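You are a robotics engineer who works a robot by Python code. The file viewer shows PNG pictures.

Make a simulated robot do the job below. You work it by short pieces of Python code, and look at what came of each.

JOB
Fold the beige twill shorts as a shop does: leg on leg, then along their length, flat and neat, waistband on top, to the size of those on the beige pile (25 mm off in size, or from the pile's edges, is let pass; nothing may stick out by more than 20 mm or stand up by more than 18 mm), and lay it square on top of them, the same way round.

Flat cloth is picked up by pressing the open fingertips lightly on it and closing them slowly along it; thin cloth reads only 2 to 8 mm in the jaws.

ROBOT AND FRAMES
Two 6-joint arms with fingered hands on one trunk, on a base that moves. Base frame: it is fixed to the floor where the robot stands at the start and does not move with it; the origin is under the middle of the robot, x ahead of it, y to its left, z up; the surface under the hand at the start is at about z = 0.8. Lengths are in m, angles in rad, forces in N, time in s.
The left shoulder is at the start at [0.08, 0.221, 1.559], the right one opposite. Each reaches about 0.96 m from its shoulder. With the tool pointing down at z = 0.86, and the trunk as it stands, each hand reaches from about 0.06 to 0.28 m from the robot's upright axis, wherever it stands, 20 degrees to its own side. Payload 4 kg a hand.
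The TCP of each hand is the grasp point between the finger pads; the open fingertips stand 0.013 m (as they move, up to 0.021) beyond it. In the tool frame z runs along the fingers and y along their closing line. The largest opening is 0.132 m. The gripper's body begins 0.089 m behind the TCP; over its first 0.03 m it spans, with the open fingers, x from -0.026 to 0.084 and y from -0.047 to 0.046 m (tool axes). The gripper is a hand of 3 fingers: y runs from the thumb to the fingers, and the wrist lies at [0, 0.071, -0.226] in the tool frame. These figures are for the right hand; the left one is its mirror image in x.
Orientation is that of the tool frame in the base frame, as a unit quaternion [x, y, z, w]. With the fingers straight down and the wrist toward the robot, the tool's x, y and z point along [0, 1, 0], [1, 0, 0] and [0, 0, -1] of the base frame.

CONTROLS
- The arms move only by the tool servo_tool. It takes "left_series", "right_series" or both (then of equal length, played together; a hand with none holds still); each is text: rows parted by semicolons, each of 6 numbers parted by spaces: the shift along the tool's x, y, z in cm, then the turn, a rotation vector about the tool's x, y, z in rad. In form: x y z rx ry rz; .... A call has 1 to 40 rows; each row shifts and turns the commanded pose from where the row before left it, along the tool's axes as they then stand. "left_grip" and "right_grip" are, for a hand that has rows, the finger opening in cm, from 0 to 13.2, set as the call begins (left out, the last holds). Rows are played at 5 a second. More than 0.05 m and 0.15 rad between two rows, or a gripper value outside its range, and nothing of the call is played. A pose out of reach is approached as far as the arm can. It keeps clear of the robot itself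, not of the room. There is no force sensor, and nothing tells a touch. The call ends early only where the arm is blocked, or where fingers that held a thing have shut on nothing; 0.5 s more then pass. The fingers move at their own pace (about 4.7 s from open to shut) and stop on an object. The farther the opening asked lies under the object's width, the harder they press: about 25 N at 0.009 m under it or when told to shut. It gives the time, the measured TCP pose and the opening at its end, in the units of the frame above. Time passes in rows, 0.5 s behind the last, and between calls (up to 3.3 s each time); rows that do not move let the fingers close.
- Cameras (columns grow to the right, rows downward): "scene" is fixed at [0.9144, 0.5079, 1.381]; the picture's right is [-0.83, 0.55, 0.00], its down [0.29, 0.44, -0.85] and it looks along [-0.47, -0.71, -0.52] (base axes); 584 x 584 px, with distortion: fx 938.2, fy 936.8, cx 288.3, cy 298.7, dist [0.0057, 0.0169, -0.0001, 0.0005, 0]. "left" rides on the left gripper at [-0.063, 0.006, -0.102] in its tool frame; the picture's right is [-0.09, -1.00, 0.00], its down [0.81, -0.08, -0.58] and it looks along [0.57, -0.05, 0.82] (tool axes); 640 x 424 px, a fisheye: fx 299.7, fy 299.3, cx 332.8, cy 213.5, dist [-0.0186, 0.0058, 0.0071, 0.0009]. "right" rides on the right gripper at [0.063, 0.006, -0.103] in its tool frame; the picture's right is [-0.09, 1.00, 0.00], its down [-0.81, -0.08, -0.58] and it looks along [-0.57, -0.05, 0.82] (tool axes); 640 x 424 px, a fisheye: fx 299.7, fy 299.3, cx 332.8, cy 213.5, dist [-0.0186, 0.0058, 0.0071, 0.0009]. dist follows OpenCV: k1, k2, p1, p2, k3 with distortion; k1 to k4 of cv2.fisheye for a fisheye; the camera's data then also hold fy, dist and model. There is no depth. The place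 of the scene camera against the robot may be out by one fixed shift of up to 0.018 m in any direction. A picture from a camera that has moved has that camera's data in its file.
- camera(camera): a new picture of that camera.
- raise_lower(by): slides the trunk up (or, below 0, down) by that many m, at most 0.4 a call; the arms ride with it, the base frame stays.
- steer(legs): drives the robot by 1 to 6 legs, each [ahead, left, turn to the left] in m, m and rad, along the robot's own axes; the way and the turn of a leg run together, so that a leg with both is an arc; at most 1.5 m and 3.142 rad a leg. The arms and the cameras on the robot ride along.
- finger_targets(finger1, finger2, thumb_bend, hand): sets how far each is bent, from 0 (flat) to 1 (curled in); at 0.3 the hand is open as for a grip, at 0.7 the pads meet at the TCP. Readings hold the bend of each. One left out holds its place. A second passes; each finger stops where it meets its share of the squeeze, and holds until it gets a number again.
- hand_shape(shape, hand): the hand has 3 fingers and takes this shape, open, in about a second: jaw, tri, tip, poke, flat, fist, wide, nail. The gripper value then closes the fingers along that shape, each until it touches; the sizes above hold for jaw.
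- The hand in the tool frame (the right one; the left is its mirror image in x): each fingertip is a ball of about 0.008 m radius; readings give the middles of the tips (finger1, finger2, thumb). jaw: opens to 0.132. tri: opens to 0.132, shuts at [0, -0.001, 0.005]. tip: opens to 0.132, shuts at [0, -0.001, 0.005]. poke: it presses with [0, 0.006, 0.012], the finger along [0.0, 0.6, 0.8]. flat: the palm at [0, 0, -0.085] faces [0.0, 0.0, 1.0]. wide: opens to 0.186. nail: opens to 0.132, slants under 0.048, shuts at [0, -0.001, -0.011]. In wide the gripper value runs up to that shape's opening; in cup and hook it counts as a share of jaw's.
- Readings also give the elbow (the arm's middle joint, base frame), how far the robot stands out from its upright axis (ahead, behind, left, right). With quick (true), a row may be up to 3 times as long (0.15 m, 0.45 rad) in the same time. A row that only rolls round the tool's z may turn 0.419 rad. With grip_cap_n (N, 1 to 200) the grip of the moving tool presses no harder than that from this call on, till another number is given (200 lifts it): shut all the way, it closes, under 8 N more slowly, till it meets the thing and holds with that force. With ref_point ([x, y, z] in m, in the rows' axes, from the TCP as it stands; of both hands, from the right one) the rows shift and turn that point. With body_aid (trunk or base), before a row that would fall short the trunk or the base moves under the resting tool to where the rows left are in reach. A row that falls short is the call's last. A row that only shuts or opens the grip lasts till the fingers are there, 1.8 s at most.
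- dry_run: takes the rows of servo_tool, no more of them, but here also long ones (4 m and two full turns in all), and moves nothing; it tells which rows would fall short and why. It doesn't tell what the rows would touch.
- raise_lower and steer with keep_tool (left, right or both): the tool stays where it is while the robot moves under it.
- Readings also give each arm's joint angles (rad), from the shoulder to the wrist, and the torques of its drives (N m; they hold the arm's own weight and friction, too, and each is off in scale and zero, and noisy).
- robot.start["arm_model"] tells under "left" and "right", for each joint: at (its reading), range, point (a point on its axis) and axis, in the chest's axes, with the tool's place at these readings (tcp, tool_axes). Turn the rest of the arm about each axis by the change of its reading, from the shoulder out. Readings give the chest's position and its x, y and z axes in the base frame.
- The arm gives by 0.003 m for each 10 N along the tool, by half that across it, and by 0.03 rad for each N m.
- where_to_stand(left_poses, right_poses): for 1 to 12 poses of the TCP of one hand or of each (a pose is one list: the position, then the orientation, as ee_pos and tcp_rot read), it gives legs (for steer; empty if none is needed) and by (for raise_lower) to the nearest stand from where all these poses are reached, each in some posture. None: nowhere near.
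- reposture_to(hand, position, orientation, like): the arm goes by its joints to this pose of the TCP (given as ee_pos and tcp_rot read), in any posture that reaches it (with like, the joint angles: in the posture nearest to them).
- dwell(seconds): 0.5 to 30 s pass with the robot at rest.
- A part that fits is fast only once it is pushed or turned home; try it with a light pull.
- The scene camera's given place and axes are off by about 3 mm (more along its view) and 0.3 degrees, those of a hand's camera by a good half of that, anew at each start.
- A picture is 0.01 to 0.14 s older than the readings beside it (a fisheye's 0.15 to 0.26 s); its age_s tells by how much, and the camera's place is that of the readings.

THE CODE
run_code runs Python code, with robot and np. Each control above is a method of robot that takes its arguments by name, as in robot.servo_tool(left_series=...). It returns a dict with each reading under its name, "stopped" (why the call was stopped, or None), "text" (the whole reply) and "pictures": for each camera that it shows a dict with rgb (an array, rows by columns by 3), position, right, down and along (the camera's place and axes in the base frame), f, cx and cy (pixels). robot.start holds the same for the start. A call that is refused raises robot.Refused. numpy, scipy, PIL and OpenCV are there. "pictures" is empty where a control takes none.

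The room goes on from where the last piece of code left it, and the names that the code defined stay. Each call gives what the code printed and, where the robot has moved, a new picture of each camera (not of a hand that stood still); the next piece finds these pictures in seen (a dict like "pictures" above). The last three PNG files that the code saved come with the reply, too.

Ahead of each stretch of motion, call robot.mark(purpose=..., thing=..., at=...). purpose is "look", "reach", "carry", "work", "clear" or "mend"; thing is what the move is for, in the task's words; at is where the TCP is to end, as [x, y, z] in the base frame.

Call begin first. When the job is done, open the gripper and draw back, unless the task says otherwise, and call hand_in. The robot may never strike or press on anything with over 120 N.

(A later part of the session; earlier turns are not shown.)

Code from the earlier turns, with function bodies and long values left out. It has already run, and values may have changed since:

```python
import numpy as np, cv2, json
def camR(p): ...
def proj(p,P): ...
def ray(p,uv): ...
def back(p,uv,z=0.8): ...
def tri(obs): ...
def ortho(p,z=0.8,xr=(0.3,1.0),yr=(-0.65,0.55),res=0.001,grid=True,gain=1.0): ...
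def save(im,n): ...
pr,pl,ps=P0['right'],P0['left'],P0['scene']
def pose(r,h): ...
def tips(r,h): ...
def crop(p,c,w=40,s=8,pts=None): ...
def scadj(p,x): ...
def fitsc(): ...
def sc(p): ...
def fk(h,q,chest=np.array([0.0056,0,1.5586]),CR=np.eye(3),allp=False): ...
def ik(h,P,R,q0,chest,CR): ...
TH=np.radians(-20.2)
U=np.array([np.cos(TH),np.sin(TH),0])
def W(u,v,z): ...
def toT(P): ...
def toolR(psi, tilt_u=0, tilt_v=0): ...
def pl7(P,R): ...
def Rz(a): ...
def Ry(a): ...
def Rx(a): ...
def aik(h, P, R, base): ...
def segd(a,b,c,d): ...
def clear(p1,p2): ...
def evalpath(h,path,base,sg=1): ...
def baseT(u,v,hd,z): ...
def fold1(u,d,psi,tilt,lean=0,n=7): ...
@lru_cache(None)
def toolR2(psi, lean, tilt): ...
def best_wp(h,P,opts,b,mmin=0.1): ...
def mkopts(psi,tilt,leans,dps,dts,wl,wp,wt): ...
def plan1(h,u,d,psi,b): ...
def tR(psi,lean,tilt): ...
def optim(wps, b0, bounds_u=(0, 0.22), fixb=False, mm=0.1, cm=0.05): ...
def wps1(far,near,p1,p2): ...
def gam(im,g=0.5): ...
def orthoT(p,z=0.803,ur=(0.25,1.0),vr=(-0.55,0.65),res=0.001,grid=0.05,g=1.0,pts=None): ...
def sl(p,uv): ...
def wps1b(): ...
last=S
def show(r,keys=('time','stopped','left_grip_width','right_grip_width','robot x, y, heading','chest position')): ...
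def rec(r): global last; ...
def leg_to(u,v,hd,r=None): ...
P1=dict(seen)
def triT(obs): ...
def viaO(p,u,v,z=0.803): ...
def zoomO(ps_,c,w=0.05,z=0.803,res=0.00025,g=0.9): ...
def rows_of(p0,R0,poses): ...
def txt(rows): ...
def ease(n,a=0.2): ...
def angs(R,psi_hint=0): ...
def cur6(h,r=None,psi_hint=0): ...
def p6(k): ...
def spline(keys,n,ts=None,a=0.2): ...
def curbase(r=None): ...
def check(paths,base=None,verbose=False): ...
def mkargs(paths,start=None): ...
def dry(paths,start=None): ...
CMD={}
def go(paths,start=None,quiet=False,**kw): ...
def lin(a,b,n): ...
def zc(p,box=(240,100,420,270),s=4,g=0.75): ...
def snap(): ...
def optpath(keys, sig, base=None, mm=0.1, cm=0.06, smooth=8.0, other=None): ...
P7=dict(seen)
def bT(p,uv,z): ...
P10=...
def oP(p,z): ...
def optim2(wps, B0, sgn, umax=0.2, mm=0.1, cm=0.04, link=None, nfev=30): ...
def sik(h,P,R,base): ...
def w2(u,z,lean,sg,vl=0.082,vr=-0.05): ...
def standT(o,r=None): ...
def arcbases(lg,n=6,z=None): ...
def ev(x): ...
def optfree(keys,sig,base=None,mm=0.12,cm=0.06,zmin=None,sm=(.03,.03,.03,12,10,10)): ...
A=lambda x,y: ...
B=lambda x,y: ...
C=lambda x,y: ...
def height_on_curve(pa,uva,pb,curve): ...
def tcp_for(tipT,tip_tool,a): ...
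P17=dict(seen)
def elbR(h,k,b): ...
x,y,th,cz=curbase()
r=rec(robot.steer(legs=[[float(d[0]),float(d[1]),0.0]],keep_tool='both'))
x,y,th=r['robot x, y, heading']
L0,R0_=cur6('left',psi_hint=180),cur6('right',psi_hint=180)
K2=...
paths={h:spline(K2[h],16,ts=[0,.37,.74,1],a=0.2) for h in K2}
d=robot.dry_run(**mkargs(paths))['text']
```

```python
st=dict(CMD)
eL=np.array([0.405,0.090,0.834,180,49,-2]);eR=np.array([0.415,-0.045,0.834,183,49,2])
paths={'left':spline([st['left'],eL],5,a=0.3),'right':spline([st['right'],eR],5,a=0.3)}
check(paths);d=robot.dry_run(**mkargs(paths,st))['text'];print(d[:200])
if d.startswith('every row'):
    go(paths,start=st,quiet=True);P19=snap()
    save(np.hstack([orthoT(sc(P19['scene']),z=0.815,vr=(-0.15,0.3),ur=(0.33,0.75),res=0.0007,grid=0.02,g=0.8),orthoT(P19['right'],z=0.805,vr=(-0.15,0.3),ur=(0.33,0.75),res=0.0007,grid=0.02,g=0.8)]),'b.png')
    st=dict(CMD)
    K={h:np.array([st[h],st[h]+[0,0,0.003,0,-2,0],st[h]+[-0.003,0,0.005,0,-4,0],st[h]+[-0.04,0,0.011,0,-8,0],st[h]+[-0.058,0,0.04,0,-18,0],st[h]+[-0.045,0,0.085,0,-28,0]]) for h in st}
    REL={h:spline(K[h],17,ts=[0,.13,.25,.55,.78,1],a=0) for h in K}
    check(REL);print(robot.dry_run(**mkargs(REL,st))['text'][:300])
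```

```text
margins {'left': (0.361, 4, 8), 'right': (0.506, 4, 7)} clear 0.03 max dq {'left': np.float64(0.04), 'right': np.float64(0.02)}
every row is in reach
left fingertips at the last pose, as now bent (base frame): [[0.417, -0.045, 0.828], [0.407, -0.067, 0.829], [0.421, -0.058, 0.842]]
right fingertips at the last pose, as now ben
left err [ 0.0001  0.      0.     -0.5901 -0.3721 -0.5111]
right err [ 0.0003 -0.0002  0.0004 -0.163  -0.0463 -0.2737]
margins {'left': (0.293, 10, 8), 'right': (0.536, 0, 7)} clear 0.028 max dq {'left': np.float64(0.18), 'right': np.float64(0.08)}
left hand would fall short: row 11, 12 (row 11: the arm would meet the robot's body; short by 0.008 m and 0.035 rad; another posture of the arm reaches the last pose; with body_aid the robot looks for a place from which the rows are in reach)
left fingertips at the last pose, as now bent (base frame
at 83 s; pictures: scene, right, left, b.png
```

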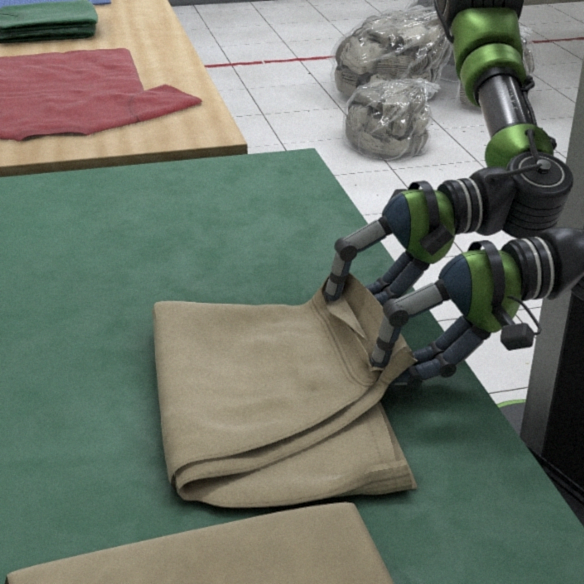

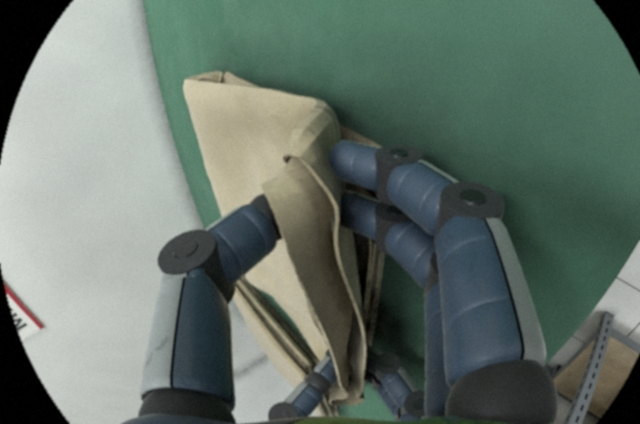

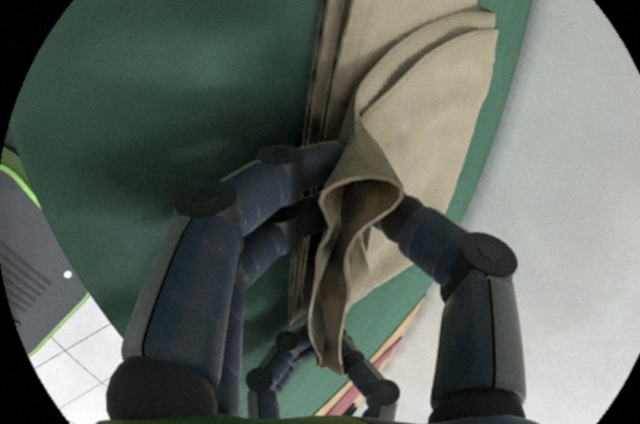

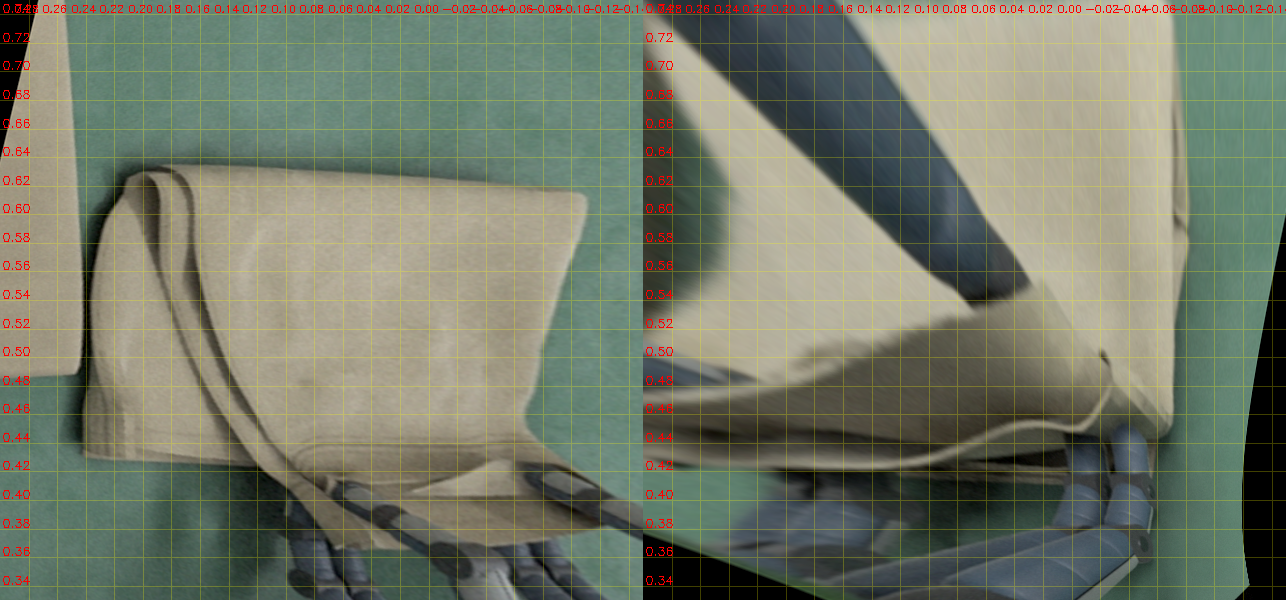

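```python
robot.mark(purpose='clear',thing='beige twill shorts',at=W(0.39,0.095,0.92).round(3).tolist())
st=dict(CMD)
du={'left':0.008,'right':0.0}
K={h:np.array([st[h],st[h]+[du[h],0.006,0.003,0,-3,0],st[h]+[du[h]-0.003,0.007,0.005,0,-6,0],st[h]+[du[h]-0.038,0.007,0.011,0,-15,0],st[h]+[du[h]-0.055,0.007,0.04,0,-27,0],st[h]+[du[h]-0.03,0.007,0.095,0,-34,0]]) for h in st}
REL={h:spline(K[h],17,ts=[0,.13,.25,.55,.78,1],a=0) for h in K}
check(REL);d=robot.dry_run(**mkargs(REL,st))['text'];print(d[:300])
if d.startswith('every row'):
    go(REL,start=st,left_grip=2.8,right_grip=2.8);P20=snap()
    save(zc(P20['scene'],(130,260,450,530),4,0.7),'a.png')
    save(np.hstack([orthoT(p,z=0.818,vr=(-0.13,0.27),ur=(0.33,0.68),res=0.0008,grid=0.02,g=0.8) for p in(sc(P20['scene']),P20['left'],P20['right'])]),'b.png')
```

```text
margins {'left': (0.337, 16, 6), 'right': (0.53, 0, 7)} clear 0.027 max dq {'left': np.float64(0.17), 'right': np.float64(0.07)}
every row is in reach
left fingertips at the last pose, as now bent (base frame): [[0.395, -0.029, 0.923], [0.386, -0.051, 0.925], [0.405, -0.046, 0.93]]
right fingertips at the last pose, as now bent (base frame): [[0.339, -0.178, 0.922], [0.347, -0.156, 0.924], [0.359, -0.172, 0.928]]
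left err [0.0001 0.0001 0.0001 0.158  0.1079 0.1609]
right err [ 0.0005 -0.      0.0003 -0.1078  0.1274 -0.1427]
{'time': 87.6, 'stopped': None, 'left_grip_width': 0.0281, 'right_grip_width': 0.0274, 'robot x, y, heading': [-0.0973, -0.226, -0.037], 'chest position': [-0.0918, -0.2273, 1.4467]}
  left T [0.3831 0.0971 0.9291] y [-0.97 -0.01 -0.26] z [ 0.26 -0.03 -0.96] q [ 0.11 -0.26  0.    2.1   0.44 -0.97  2.66] tq [-1.47, 4.97, -2.16, 6.24, 0.14, 0.49, 0.3]
     tipsT [[0.3634, 0.1085, 0.9186], [0.3626, 0.0853, 0.9185], [0.4061, 0.0969, 0.9311]] bend [0.61, 0.61, 0.62]
  right T [ 0.3855 -0.038   0.9293] y [-0.96 -0.04 -0.26] z [ 0.26  0.03 -0.96] q [-0.95  0.06  0.    1.78 -0.88 -1.43 -1.98] tq [2.01, 8.22, -0.82, 5.01, -0.73, 0.59, 0.11]
     tipsT [[0.3661, -0.0511, 0.9186], [0.3643, -0.0267, 0.9182], [0.4091, -0.0368, 0.9312]] bend [0.61, 0.62, 0.62]
at 88 s; pictures: scene, right, left, a.png, b.png
```

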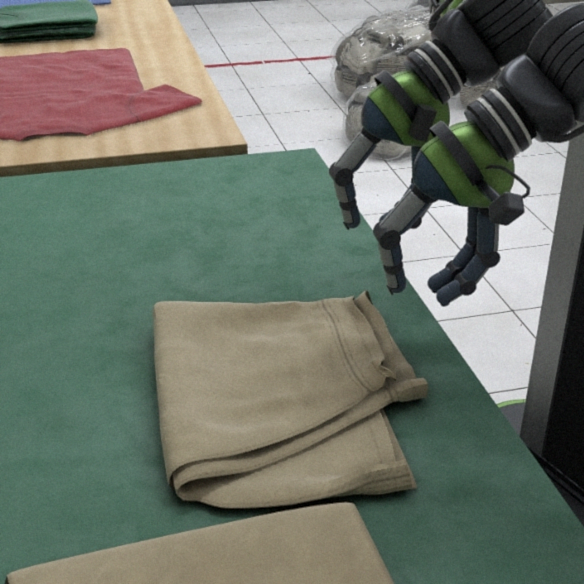

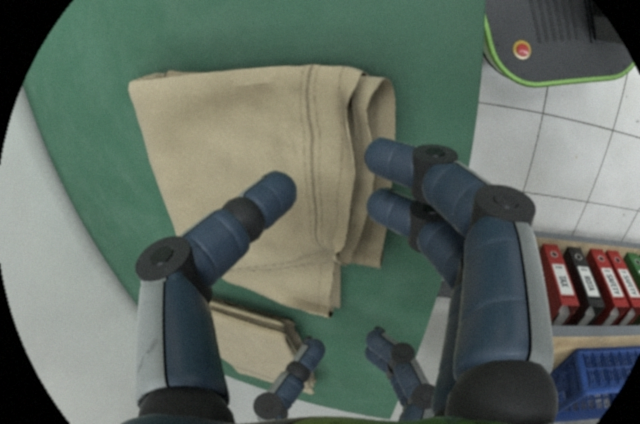

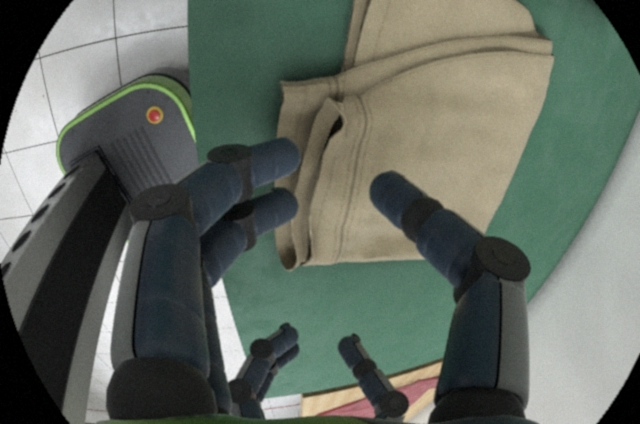

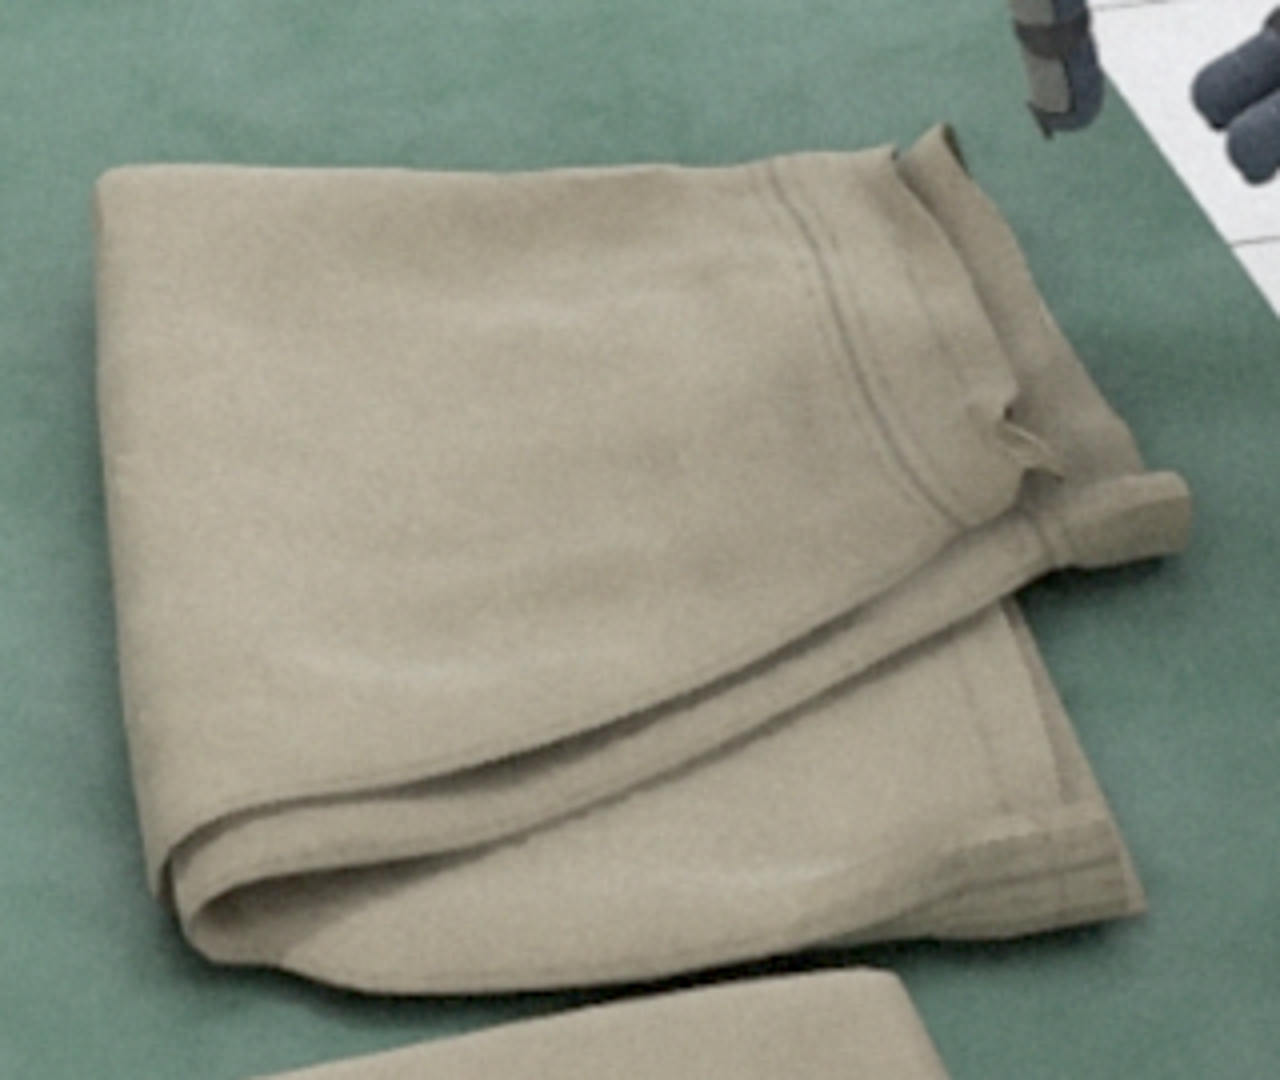

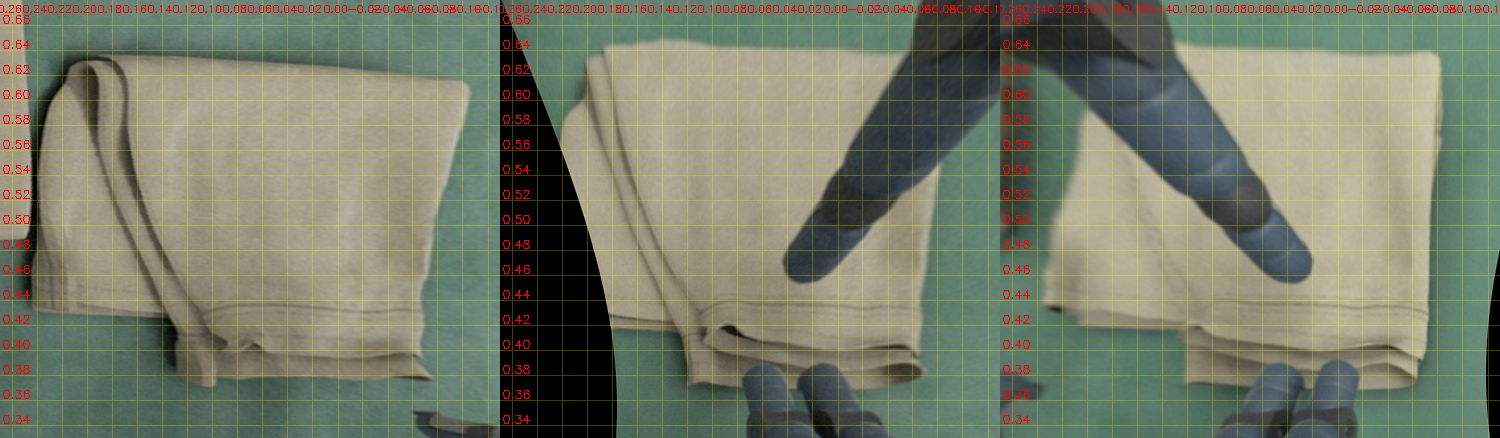

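```python
save(zc(P20['left'],(260,10,580,290),4,0.7),'a.png')
save(zc(P20['right'],(110,40,420,330),4,0.8),'b.png')
for c in('left','right'): print(toT(P20[c]['position']).round(3))
```

```text
[0.35  0.164 1.024]
[ 0.356 -0.103  1.026]
at 88 s; pictures: a.png, b.png
```

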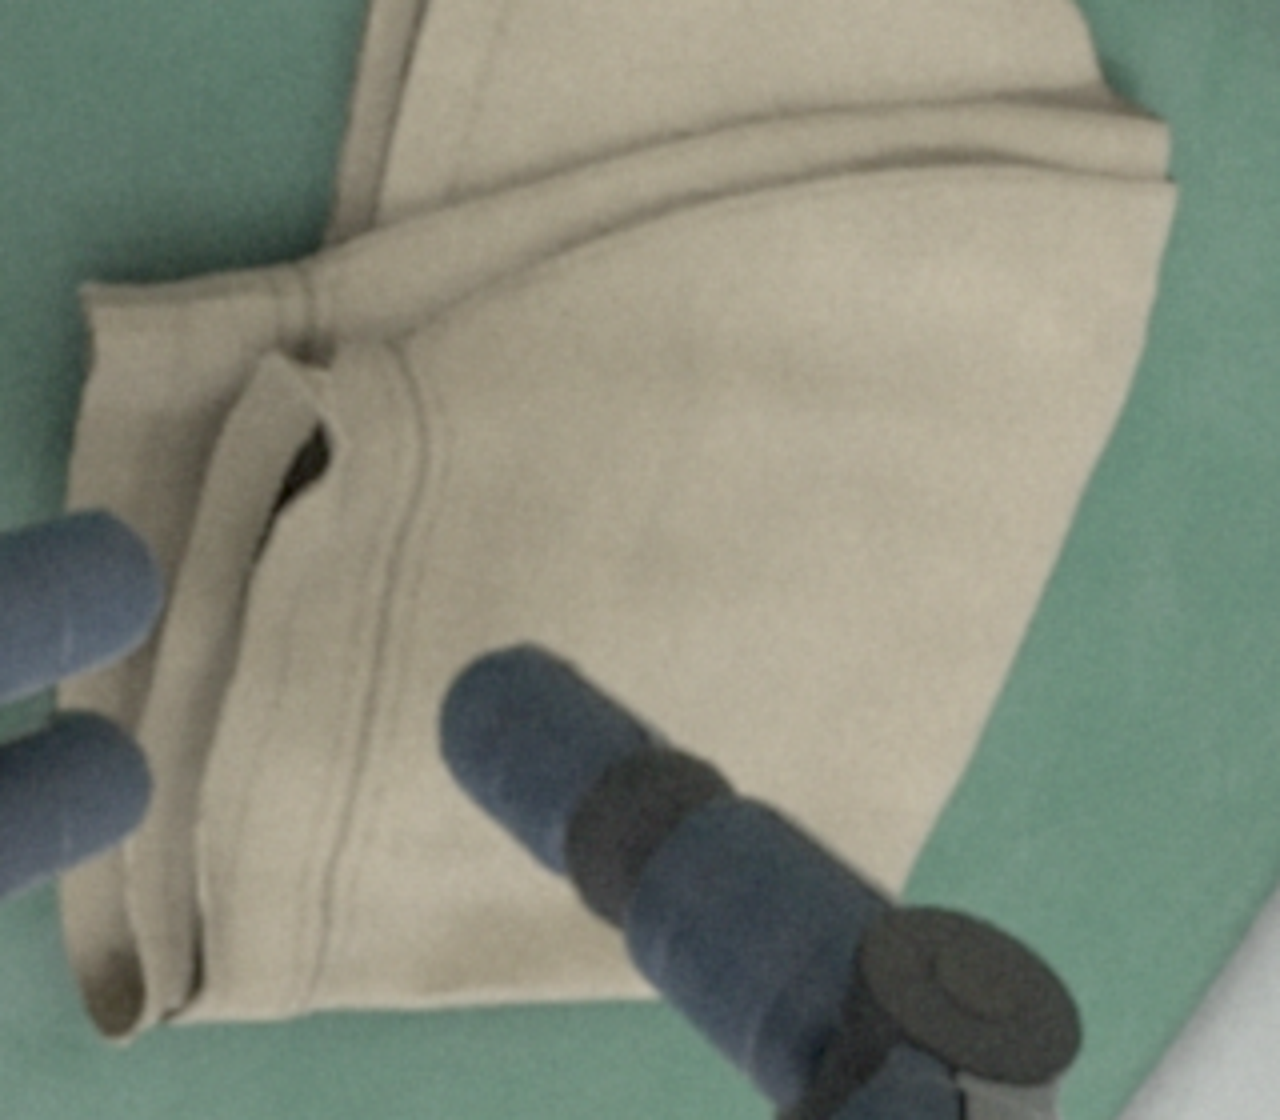

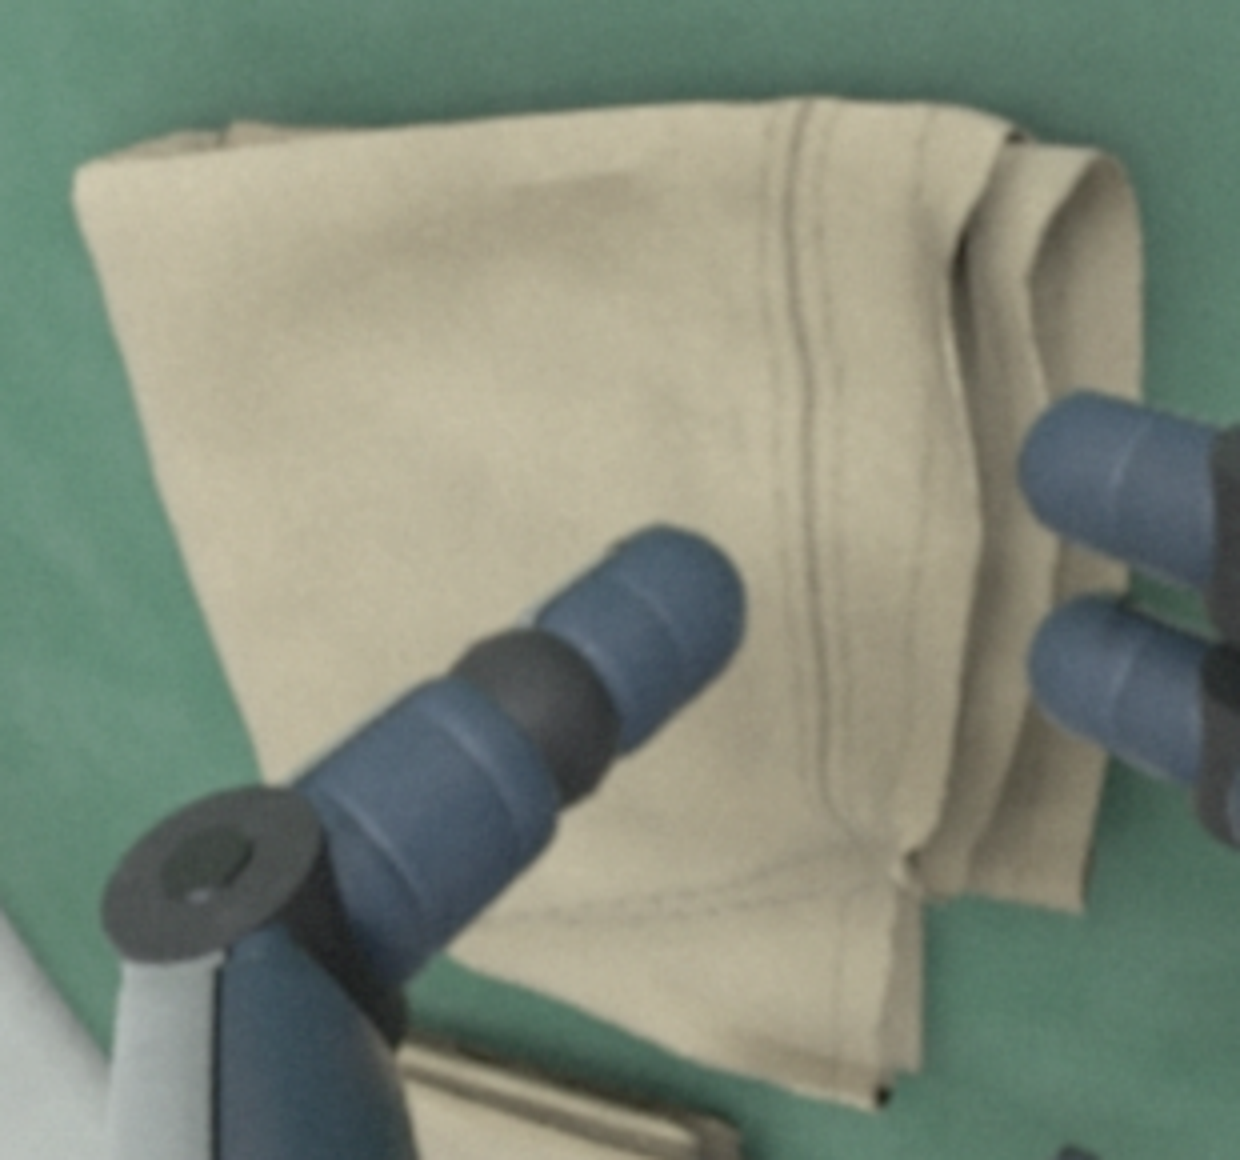

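```python
l,r_,s_=P20['left'],P20['right'],sc(P20['scene'])
A=lambda x,y:(l,(260+x/4-.375,10+y/4-.375));B=lambda x,y:(r_,(110+x/4-.375,40+y/4-.375));C=lambda x,y:(s_,(130+x/4-.375,260+y/4-.375))
print('fold centre end',triT([B(80,180),C(103,176)]))
print('fold side end top tube',triT([A(1175,185),C(170,858)]))
print('pucker',triT([A(340,440),B(905,858),C(1003,412)]))
print('band corner low tube',triT([A(84,290),B(1085,910)]))
print('band roll end',triT([A(122,1043),B(1095,155),C(940,125)]))
print('hem corner',triT([B(920,1068),C(1143,908)]),'hem pleat',triT([B(875,1105),C(1090,803)]))
cur=[A(*p)[1] for p in((402,350),(422,400),(425,450),(405,530),(385,620),(368,720),(348,820),(330,880),(326,950),(305,1015))]
for p in((797,130),(788,200),(800,310),(807,400),(808,520),(815,650),(826,760)): print(p,height_on_curve(*B(*p),l,cur))
```

```text
fold centre end (array([ 0.6152, -0.0796,  0.8315]), array([0.0002, 0.0002]))
fold side end top tube (array([0.6322, 0.1869, 0.8242]), array([0.0006, 0.0006]))
pucker (array([0.4152, 0.0944, 0.8373]), array([0.0028, 0.0018, 0.0026]))
band corner low tube (array([0.3728, 0.1193, 0.8201]), array([0.0004, 0.0004]))
band roll end (array([ 0.3807, -0.0636,  0.8239]), array([0.0024, 0.0034, 0.0012]))
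hem corner (array([0.4251, 0.228 , 0.8022]), array([0.0007, 0.0007])) hem pleat (array([0.4344, 0.2183, 0.8258]), array([0.0017, 0.0017]))
(797, 130) (array([ 0.4315, -0.0665,  0.8182]), np.float64(1.3))
(788, 200) (array([ 0.4338, -0.0533,  0.8198]), np.float64(0.0))
(800, 310) (array([ 0.4276, -0.0365,  0.835 ]), np.float64(0.0))
(807, 400) (array([ 0.4245, -0.0229,  0.844 ]), np.float64(0.0))
(808, 520) (array([0.4367, 0.0164, 0.8178]), np.float64(0.0))
(815, 650) (array([0.4426, 0.0581, 0.8068]), np.float64(0.0))
(826, 760) (array([0.4365, 0.0779, 0.823 ]), np.float64(0.0))
at 88 s; pictures: none, as the robot has not moved
```

```python
save(np.hstack([zc(P20['right'],(430,200,640,424),3,0.8),zc(pl,(370,170,640,424),3,0.8)[:672]]),'a.png')
save(np.hstack([zc(P7['right'],(0,250,200,424),4,0.8),zc(P17['right'],(480,190,640,364),4,0.8)]),'b.png')
for u in(0.6,0.9):
    for v in(0.6,0.9,1.1,1.3):
        a=standT(robot.where_to_stand(right_poses=[pl7(W(u,v,1.0),tR(-120,0,0))]))
        b=standT(robot.where_to_stand(left_poses=[pl7(W(u,v,1.0),tR(120,0,0))]))
        print(u,v,'R',a,'L',b)
print(toT(back(pl,np.array([686,706])/2-.25,0.8)))
```

```text
0.6 0.6 R (0.179, 0.133, 48.1, 0.0) L (0.084, 0.181, 18.1, 0.0)
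0.6 0.9 R (0.132, 0.275, 78.1, -0.1) L (0.252, 0.393, 18.1, 0.1)
0.6 1.1 R (0.324, 0.653, 3.1, -0.2) L (0.252, 0.393, 3.1, 0.1)
0.6 1.3 R None L None
0.9 0.6 R (0.252, 0.393, 18.1, -0.1) L (0.321, 0.179, 3.1, 0.0)
0.9 0.9 R (0.324, 0.653, 3.1, -0.2) L (0.3, 0.488, 3.1, -0.1)
0.9 1.1 R None L (0.324, 0.653, 3.1, 0.0)
0.9 1.3 R None L (0.324, 0.653, 3.1, -0.1)
[0.30179891 0.76447857 0.8       ]
at 88 s; pictures: scene, a.png, b.png
```

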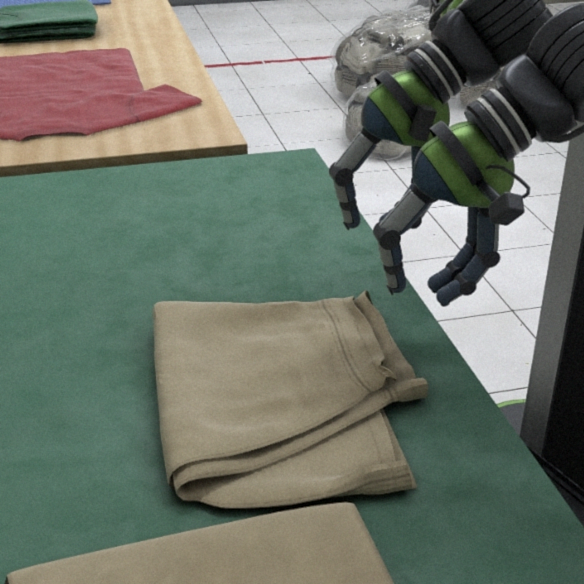

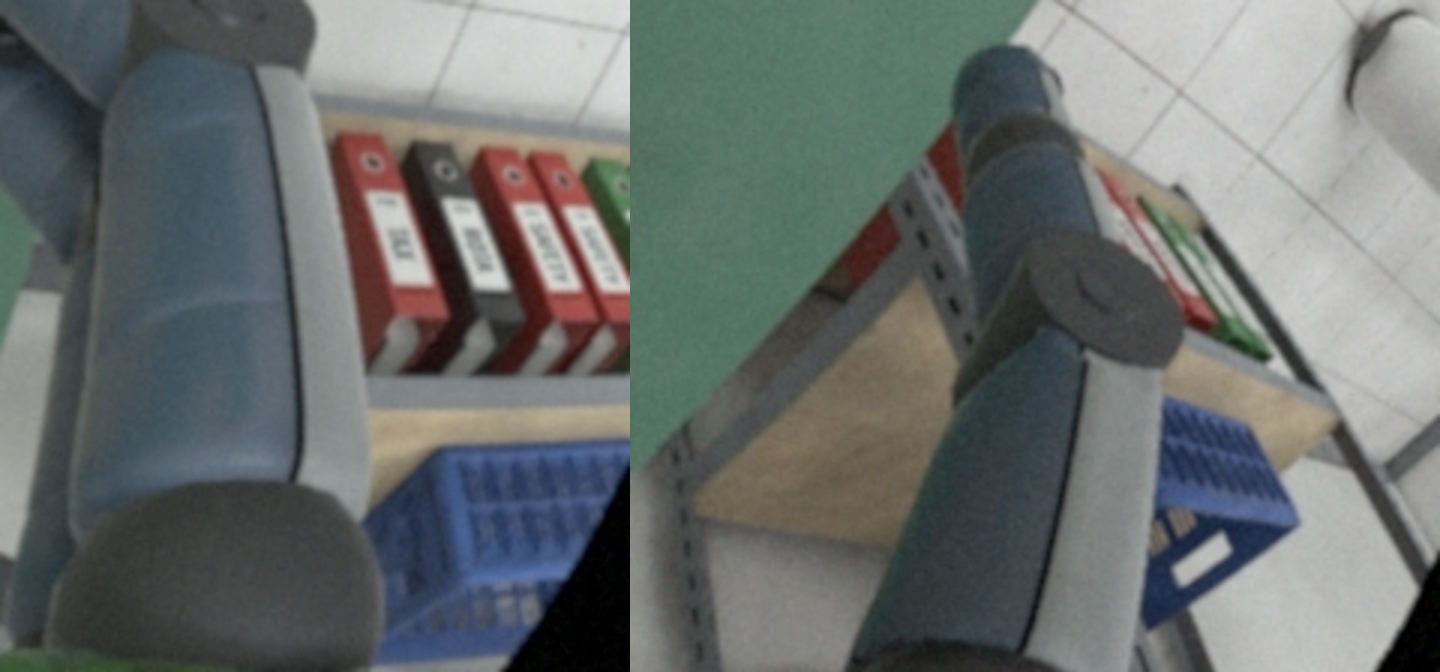

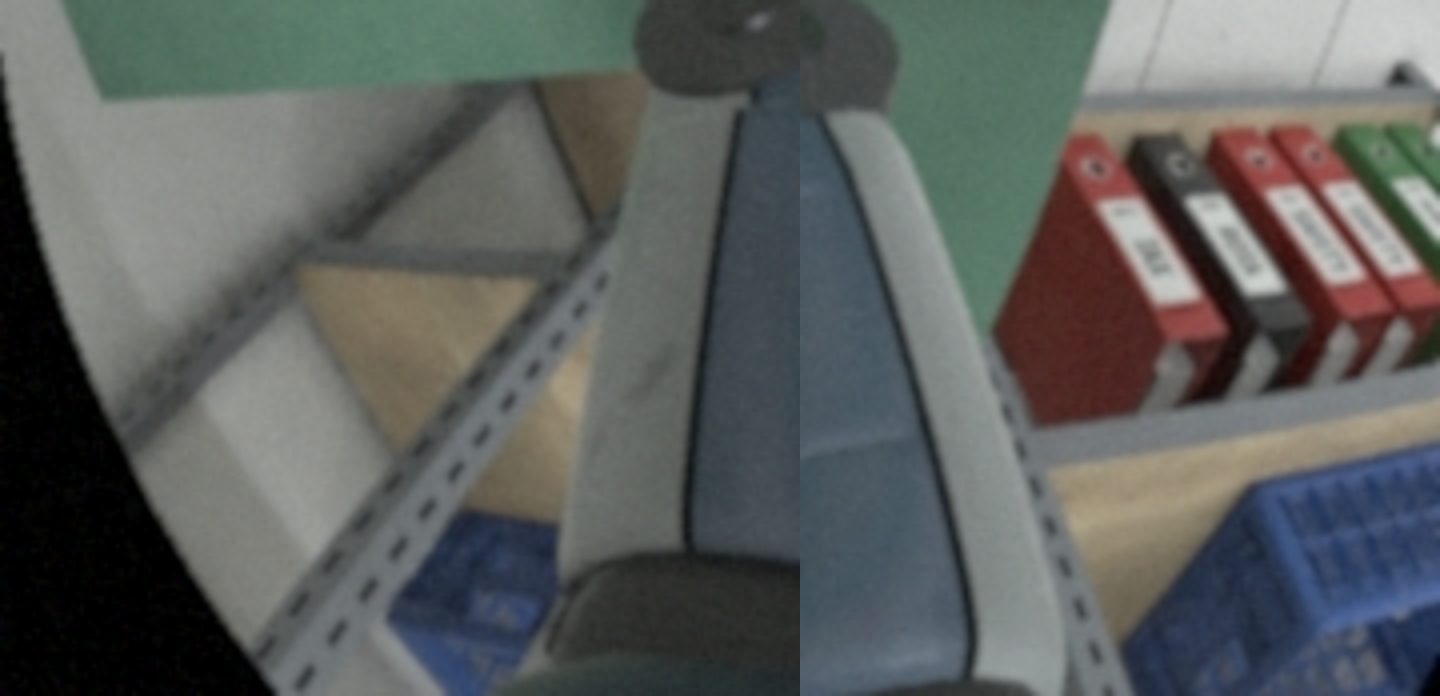

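```python
print(triT([(pl,(466.7,261.7)),(P7['right'],(136,320)),(P17['right'],(540,306))]))
print('shelf foot line',bT(P17['right'],[(480+290/4,190+95/4),(480+590/4,190+88/4)],0.08))
PO=np.array([0.499,0.271]);PA_=np.array([-0.055,0.9985]);PB_=np.array([0.9985,0.055]);ZP=0.844
def pile(a,b,z): return np.r_[PO+a*PA_+b*PB_,z]
def w3(a,h,tilt,sg,bl=0.235,br=0.04): return {'left':(np.r_[pile(a,bl,ZP+h),93,0,tilt],sg),'right':(np.r_[pile(a,br,ZP+h),93,0,tilt],sg)}
def wpsL(a0): return [(0,w3(a0,0.225,0,(10,12,25))),(0,w3(0.2,0.14,20,(10,12,20))),(0,w3(0.04,0.022,40,(6,6,10))),(0,w3(-0.02,0.06,35,(10,12,12)))]
for vmax in(0.5,0.6,0.7):
  for a0 in(0.30,):
    link=lambda B:[100*max(B[0][1]-vmax,0)]
    c,B,info=optim2(wpsL(a0),[(0.18,vmax-0.02,-45,1.45)],{'left':1,'right':1},link=link,cm=0.03,umax=0.3,mm=0.1);print(vmax,a0,c,B.tolist())
    for i in info: print('    ',i)
```

```text
(array([-0.0149,  0.6646,  0.5445]), array([0.0061, 0.0239, 0.0287]))
shelf foot line [[-0.3143  0.61    0.08  ]
 [-0.8718  0.6061  0.08  ]]
0.5 0.3 2.26 [[0.207, 0.5, -37.652, 1.57]]
     {'left': ([93.0, 0.0, -7.0], 0.1, 5, [0.8, -0.2, 0.0, 2.1, 0.9, -1.9, 1.8]), 'right': ([95.0, 2.0, 34.0], 0.1, 5, [-1.2, 0.2, 0.0, 1.8, -0.2, -1.9, -1.1]), 'cl': 0.029}
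     {'left': ([93.0, -0.0, 16.0], 0.46, 5, [0.2, -0.1, 0.0, 1.9, 0.4, -1.6, 2.1]), 'right': ([93.0, 1.0, 28.0], 0.25, 5, [-1.0, 0.1, 0.0, 1.6, -0.2, -1.8, -1.3]), 'cl': 0.03}
     {'left': ([93.0, 0.0, 38.0], 0.1, 7, [-0.2, 0.5, 0.0, 0.7, -0.0, -1.1, 2.5]), 'right': ([93.0, 0.0, 40.0], 0.63, 7, [-0.5, 0.1, 0.0, 1.2, 0.0, -1.3, -1.7]), 'cl': 0.065}
     {'left': ([93.0, 0.0, 34.0], 0.1, 7, [-0.3, 0.5, 0.0, 0.7, 0.0, -1.2, 2.5]), 'right': ([93.0, 0.0, 35.0], 0.59, 5, [-0.4, 0.1, 0.0, 1.4, -0.1, -1.4, -1.8]), 'cl': 0.064}
0.6 0.3 1.51 [[0.186, 0.6, -55.88, 1.55]]
     {'left': ([93.0, 0.0, -6.0], 0.13, 5, [1.0, -0.2, 0.0, 2.2, 0.9, -1.9, 1.9]), 'right': ([96.0, 4.0, 26.0], 0.1, 5, [-1.3, 0.3, 0.0, 1.7, -0.3, -1.9, -1.5]), 'cl': 0.029}
     {'left': ([93.0, -0.0, 17.0], 0.42, 5, [0.5, -0.1, 0.0, 1.9, 0.3, -1.6, 2.2]), 'right': ([93.0, 1.0, 24.0], 0.3, 5, [-1.0, 0.3, 0.0, 1.5, -0.3, -1.7, -1.6]), 'cl': 0.03}
     {'left': ([93.0, 0.0, 38.0], 0.1, 7, [0.0, 0.5, 0.0, 0.7, -0.0, -1.2, 2.5]), 'right': ([93.0, 0.0, 40.0], 0.1, 7, [-0.6, 0.5, 0.0, 0.7, 0.0, -1.2, -2.0]), 'cl': 0.069}
     {'left': ([93.0, 1.0, 33.0], 0.1, 7, [0.0, 0.6, 0.0, 0.7, 0.0, -1.2, 2.6]), 'right': ([93.0, 0.0, 35.0], 0.2, 7, [-0.5, 0.5, 0.0, 0.9, -0.1, -1.3, -2.0]), 'cl': 0.068}
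0.7 0.3 1.52 [[0.182, 0.629, -57.854, 1.529]]
     {'left': ([93.0, 1.0, -2.0], 0.13, 5, [1.0, -0.1, 0.0, 2.2, 0.8, -1.9, 2.0]), 'right': ([98.0, 7.0, 21.0], 0.09, 5, [-1.3, 0.3, 0.0, 1.8, -0.4, -1.9, -1.5]), 'cl': 0.029}
     {'left': ([93.0, -0.0, 18.0], 0.38, 5, [0.4, -0.0, 0.0, 1.9, 0.3, -1.6, 2.2]), 'right': ([93.0, 0.0, 23.0], 0.26, 5, [-1.0, 0.3, 0.0, 1.5, -0.3, -1.7, -1.7]), 'cl': 0.03}
     {'left': ([93.0, 0.0, 38.0], 0.1, 7, [0.1, 0.5, 0.0, 0.7, -0.0, -1.2, 2.6]), 'right': ([93.0, 1.0, 38.0], 0.1, 7, [-0.6, 0.5, 0.0, 0.7, -0.0, -1.2, -2.0]), 'cl': 0.069}
     {'left': ([93.0, 1.0, 33.0], 0.1, 7, [0.0, 0.6, 0.0, 0.7, 0.0, -1.2, 2.6]), 'right': ([93.0, -0.0, 35.0], 0.14, 7, [-0.5, 0.6, 0.0, 0.8, -0.1, -1.3, -2.1]), 'cl': 0.069}
at 88 s; pictures: none, as the robot has not moved
```

```python
def bearing(p,uv):
    d=toT(ray(p,uv)[0]);o=toT(p['position']);return o[:2],d[:2]/np.linalg.norm(d[:2]),d[2]/np.linalg.norm(d[:2])
obs=[(pl,(370+(922-630)/3,170+200/3)),(pl,(370+(962-630)/3,170+330/3)),(P7['right'],(560/4,250+305/4)),(P7['right'],(320/4,250+635/4)),(P17['right'],(480+(1015-800)/4,190+410/4)),(P17['right'],(480+(1095-800)/4,190+650/4))]
A_=[];b_=[]
for p,uv in obs:
    o,d,s=bearing(p,uv);n=np.array([-d[1],d[0]]);A_.append(n);b_.append(n@o);print(o.round(3),round(np.degrees(np.arctan2(d[1],d[0])),1))
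X=np.linalg.lstsq(np.array(A_),np.array(b_),rcond=None)[0];print('post',X,(np.array(A_)@X-b_).round(3))
save(zc(P10['right'],(0,290,330,424),4,0.7),'a.png')
save(zc(P1['right'],(0,20,220,300),3,0.7),'b.png')
# base outline from the left camera over the base
save(orthoT(P20['left'],z=0.25,ur=(-0.5,0.4),vr=(-0.7,0.3),res=0.001,g=0.8),'c.png')
```

```text
[0.513 0.358] 152.4
[0.513 0.358] 150.7
[ 0.478 -0.037] 125.1
[ 0.478 -0.037] 125.6
[ 0.53  -0.107] 126.9
[ 0.53  -0.107] 126.3
post [-0.01445204  0.6429831 ] [-0.008  0.01   0.012  0.005 -0.014 -0.005]
at 88 s; pictures: a.png, b.png, c.png
```

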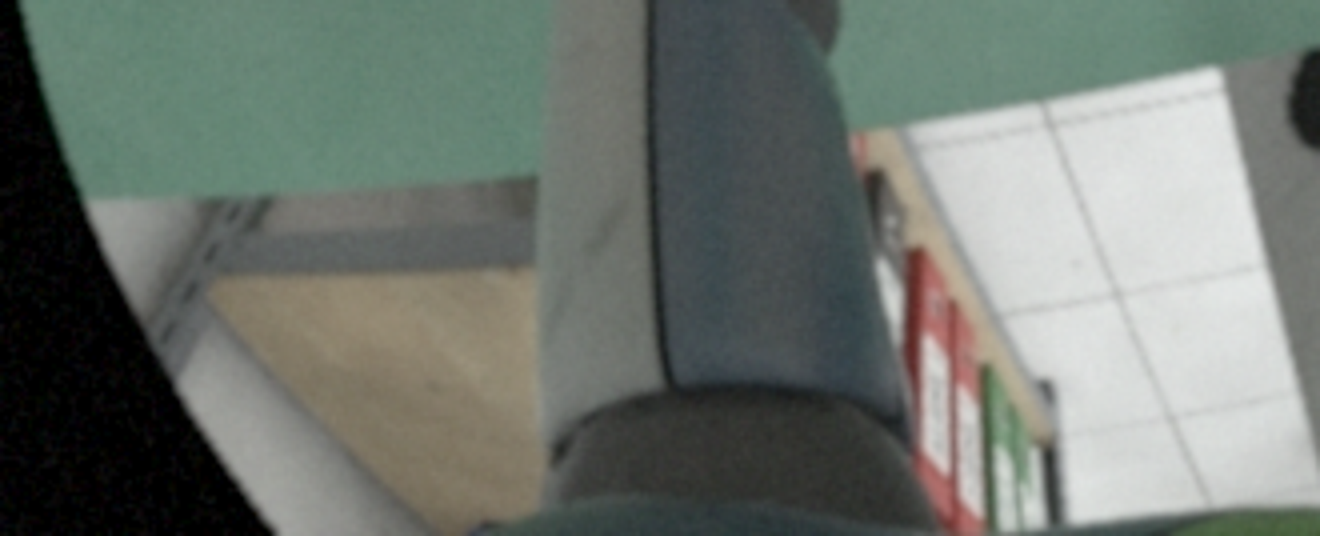

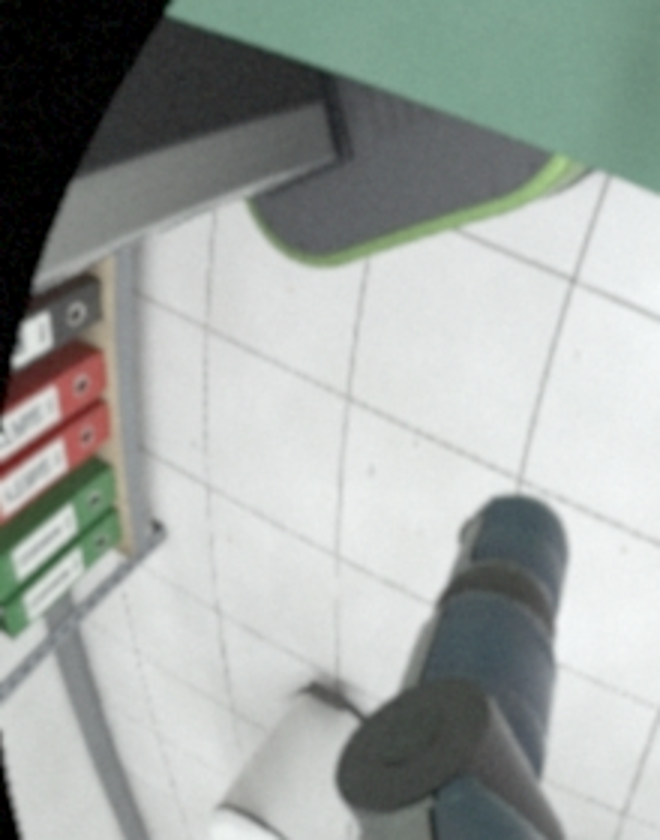

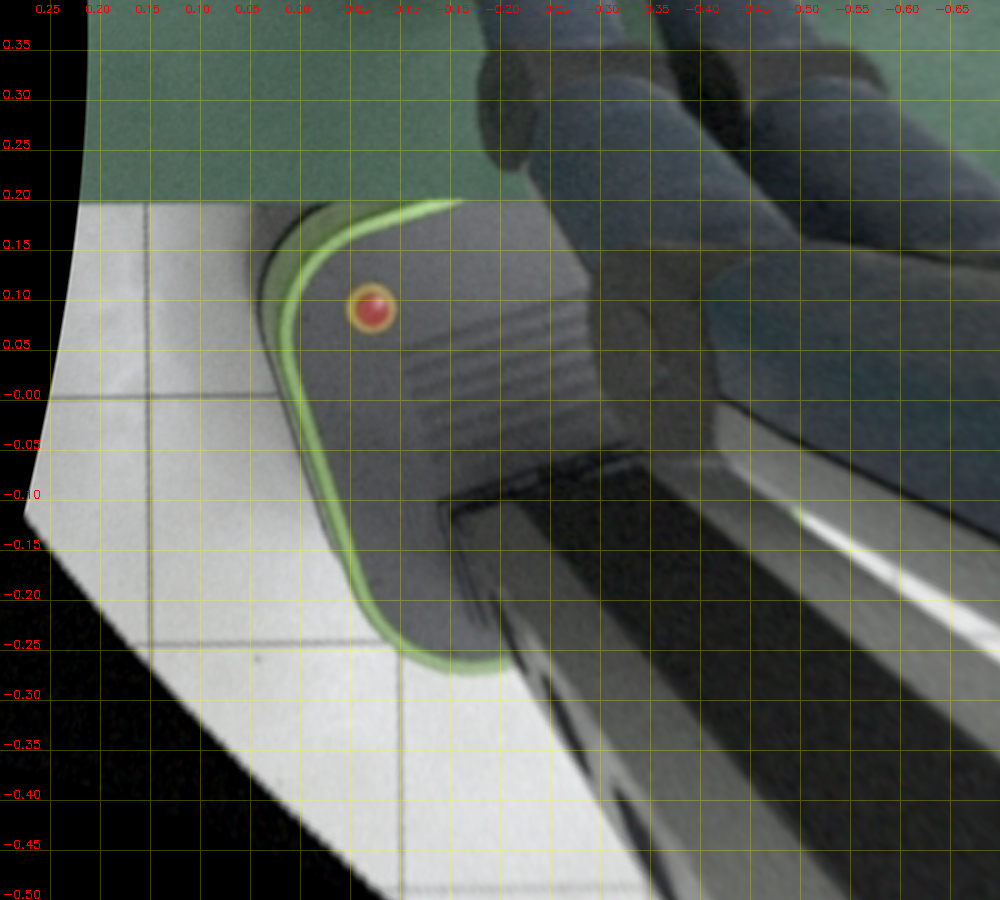

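```python
def shelf_gap(bb):
    a=np.radians(bb[2]);best=9
    for c in([0.01,0.62],[-0.05,0.62],[-0.1,0.62],[-0.2,0.62],[-0.3,0.62],[0.01,0.7],[0.01,0.8]):
        d=Rz(-a)[:2,:2]@(np.array(c)-np.array(bb[:2]));q=np.abs(d)-0.20
        best=min(best,np.linalg.norm(np.maximum(q,0))+min(max(q),0)-0.09)
    return best
def col_corner(bb): a=np.radians(bb[2]);return bb[0]-0.06*np.cos(a)+0.13*abs(np.sin(a))
for a0 in(0.30,0.27):
  for b0 in((0.23,0.38,-38,1.5),(0.27,0.42,-15,1.5)):
    link=lambda B:[200*min(shelf_gap(B[0])-0.04,0)]
    c,B,info=optim2(wpsL(a0),[b0],{'left':1,'right':1},link=link,cm=0.03,umax=0.3,mm=0.1);print(a0,c,B.tolist(),round(shelf_gap(B[0]),3),round(col_corner(B[0]),3))
    for i in info: print('    ',i)
```

```text
0.3 19.36 [[0.166, 0.319, -48.486, 1.574]] 0.039 0.224
     {'left': ([101.0, -16.0, 51.0], 0.08, 5, [1.0, 0.0, 0.0, 1.8, -0.2, -1.9, 1.7]), 'right': ([101.0, 25.0, 4.0], 0.06, 0, [-1.8, 0.8, 0.0, 0.7, -0.8, -1.8, -0.7]), 'cl': 0.017}
     {'left': ([94.0, -3.0, 7.0], 0.12, 5, [1.2, -0.0, 0.0, 1.8, 0.6, -1.9, 1.5]), 'right': ([89.0, -3.0, 56.0], 0.31, 7, [-1.3, 0.5, 0.0, 1.0, 0.3, -1.4, -1.2]), 'cl': 0.026}
     {'left': ([93.0, -0.0, 38.0], 0.71, 5, [0.4, 0.0, 0.0, 1.3, 0.0, -1.3, 2.1]), 'right': ([93.0, 1.0, 44.0], 0.11, 7, [-1.0, 0.4, 0.0, 0.8, 0.1, -1.1, -1.4]), 'cl': 0.029}
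     {'left': ([93.0, -1.0, 33.0], 0.62, 5, [0.3, 0.1, 0.0, 1.4, 0.1, -1.4, 2.1]), 'right': ([93.0, 1.0, 38.0], 0.41, 7, [-1.0, 0.3, 0.0, 1.1, -0.1, -1.3, -1.5]), 'cl': 0.029}
0.3 3.87 [[0.3, 0.403, -11.525, 1.571]] 0.038 0.267
     {'left': ([94.0, 3.0, -4.0], 0.1, 5, [0.4, -0.2, 0.0, 2.2, 0.8, -1.9, 1.7]), 'right': ([94.0, -0.0, 41.0], 0.1, 5, [-1.2, -0.0, 0.0, 2.0, -0.0, -1.9, -0.6]), 'cl': 0.029}
     {'left': ([93.0, -0.0, 15.0], 0.44, 5, [-0.2, -0.2, 0.0, 1.9, 0.4, -1.6, 2.0]), 'right': ([93.0, 1.0, 29.0], 0.15, 5, [-1.1, -0.2, 0.0, 1.9, -0.2, -1.9, -0.7]), 'cl': 0.029}
     {'left': ([93.0, 0.0, 40.0], 0.2, 7, [-0.7, 0.4, 0.0, 0.9, -0.0, -1.2, 2.5]), 'right': ([93.0, 0.0, 40.0], 0.32, 8, [-0.5, -0.4, 0.0, 1.7, -0.0, -1.3, -1.4]), 'cl': 0.06}
     {'left': ([93.0, 0.0, 35.0], 0.25, 7, [-0.7, 0.4, 0.0, 0.9, 0.0, -1.2, 2.5]), 'right': ([93.0, 0.0, 35.0], 0.31, 8, [-0.3, -0.5, 0.0, 1.9, -0.1, -1.4, -1.5]), 'cl': 0.062}
0.27 3.3 [[0.292, 0.386, -13.509, 1.571]] 0.039 0.264
     {'left': ([94.0, 1.0, -2.0], 0.1, 5, [0.4, -0.2, 0.0, 2.2, 0.8, -1.9, 1.8]), 'right': ([95.0, 2.0, 40.0], 0.1, 5, [-1.2, -0.0, 0.0, 2.0, -0.1, -1.9, -0.6]), 'cl': 0.029}
     {'left': ([93.0, -1.0, 14.0], 0.42, 5, [-0.0, -0.2, 0.0, 1.9, 0.4, -1.6, 1.9]), 'right': ([93.0, 1.0, 32.0], 0.19, 5, [-1.2, -0.1, 0.0, 1.9, -0.1, -1.8, -0.7]), 'cl': 0.029}
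     {'left': ([93.0, 0.0, 40.0], 0.29, 7, [-0.6, 0.3, 0.0, 0.9, -0.0, -1.2, 2.5]), 'right': ([93.0, 0.0, 40.0], 0.38, 8, [-0.5, -0.4, 0.0, 1.7, -0.0, -1.3, -1.3]), 'cl': 0.056}
     {'left': ([93.0, 0.0, 35.0], 0.35, 7, [-0.7, 0.4, 0.0, 1.0, 0.0, -1.3, 2.5]), 'right': ([93.0, 0.0, 35.0], 0.36, 8, [-0.4, -0.4, 0.0, 1.8, -0.1, -1.4, -1.5]), 'cl': 0.058}
0.27 3.3 [[0.292, 0.386, -13.553, 1.571]] 0.039 0.264
     {'left': ([94.0, 1.0, -2.0], 0.1, 5, [0.4, -0.2, 0.0, 2.2, 0.8, -1.9, 1.7]), 'right': ([95.0, 2.0, 40.0], 0.1, 5, [-1.2, -0.0, 0.0, 2.0, -0.1, -1.9, -0.6]), 'cl': 0.029}
     {'left': ([93.0, -1.0, 14.0], 0.42, 5, [-0.0, -0.2, 0.0, 1.9, 0.4, -1.6, 1.9]), 'right': ([93.0, 1.0, 32.0], 0.19, 5, [-1.2, -0.1, 0.0, 1.9, -0.1, -1.8, -0.7]), 'cl': 0.029}
     {'left': ([93.0, 0.0, 40.0], 0.29, 7, [-0.6, 0.3, 0.0, 0.9, -0.0, -1.2, 2.5]), 'right': ([93.0, 0.0, 40.0], 0.38, 8, [-0.5, -0.4, 0.0, 1.7, -0.0, -1.3, -1.3]), 'cl': 0.056}
     {'left': ([93.0, 0.0, 35.0], 0.35, 7, [-0.7, 0.4, 0.0, 1.0, 0.0, -1.3, 2.5]), 'right': ([93.0, 0.0, 35.0], 0.36, 8, [-0.4, -0.4, 0.0, 1.8, -0.1, -1.4, -1.5]), 'cl': 0.058}
at 88 s; pictures: none, as the robot has not moved
```

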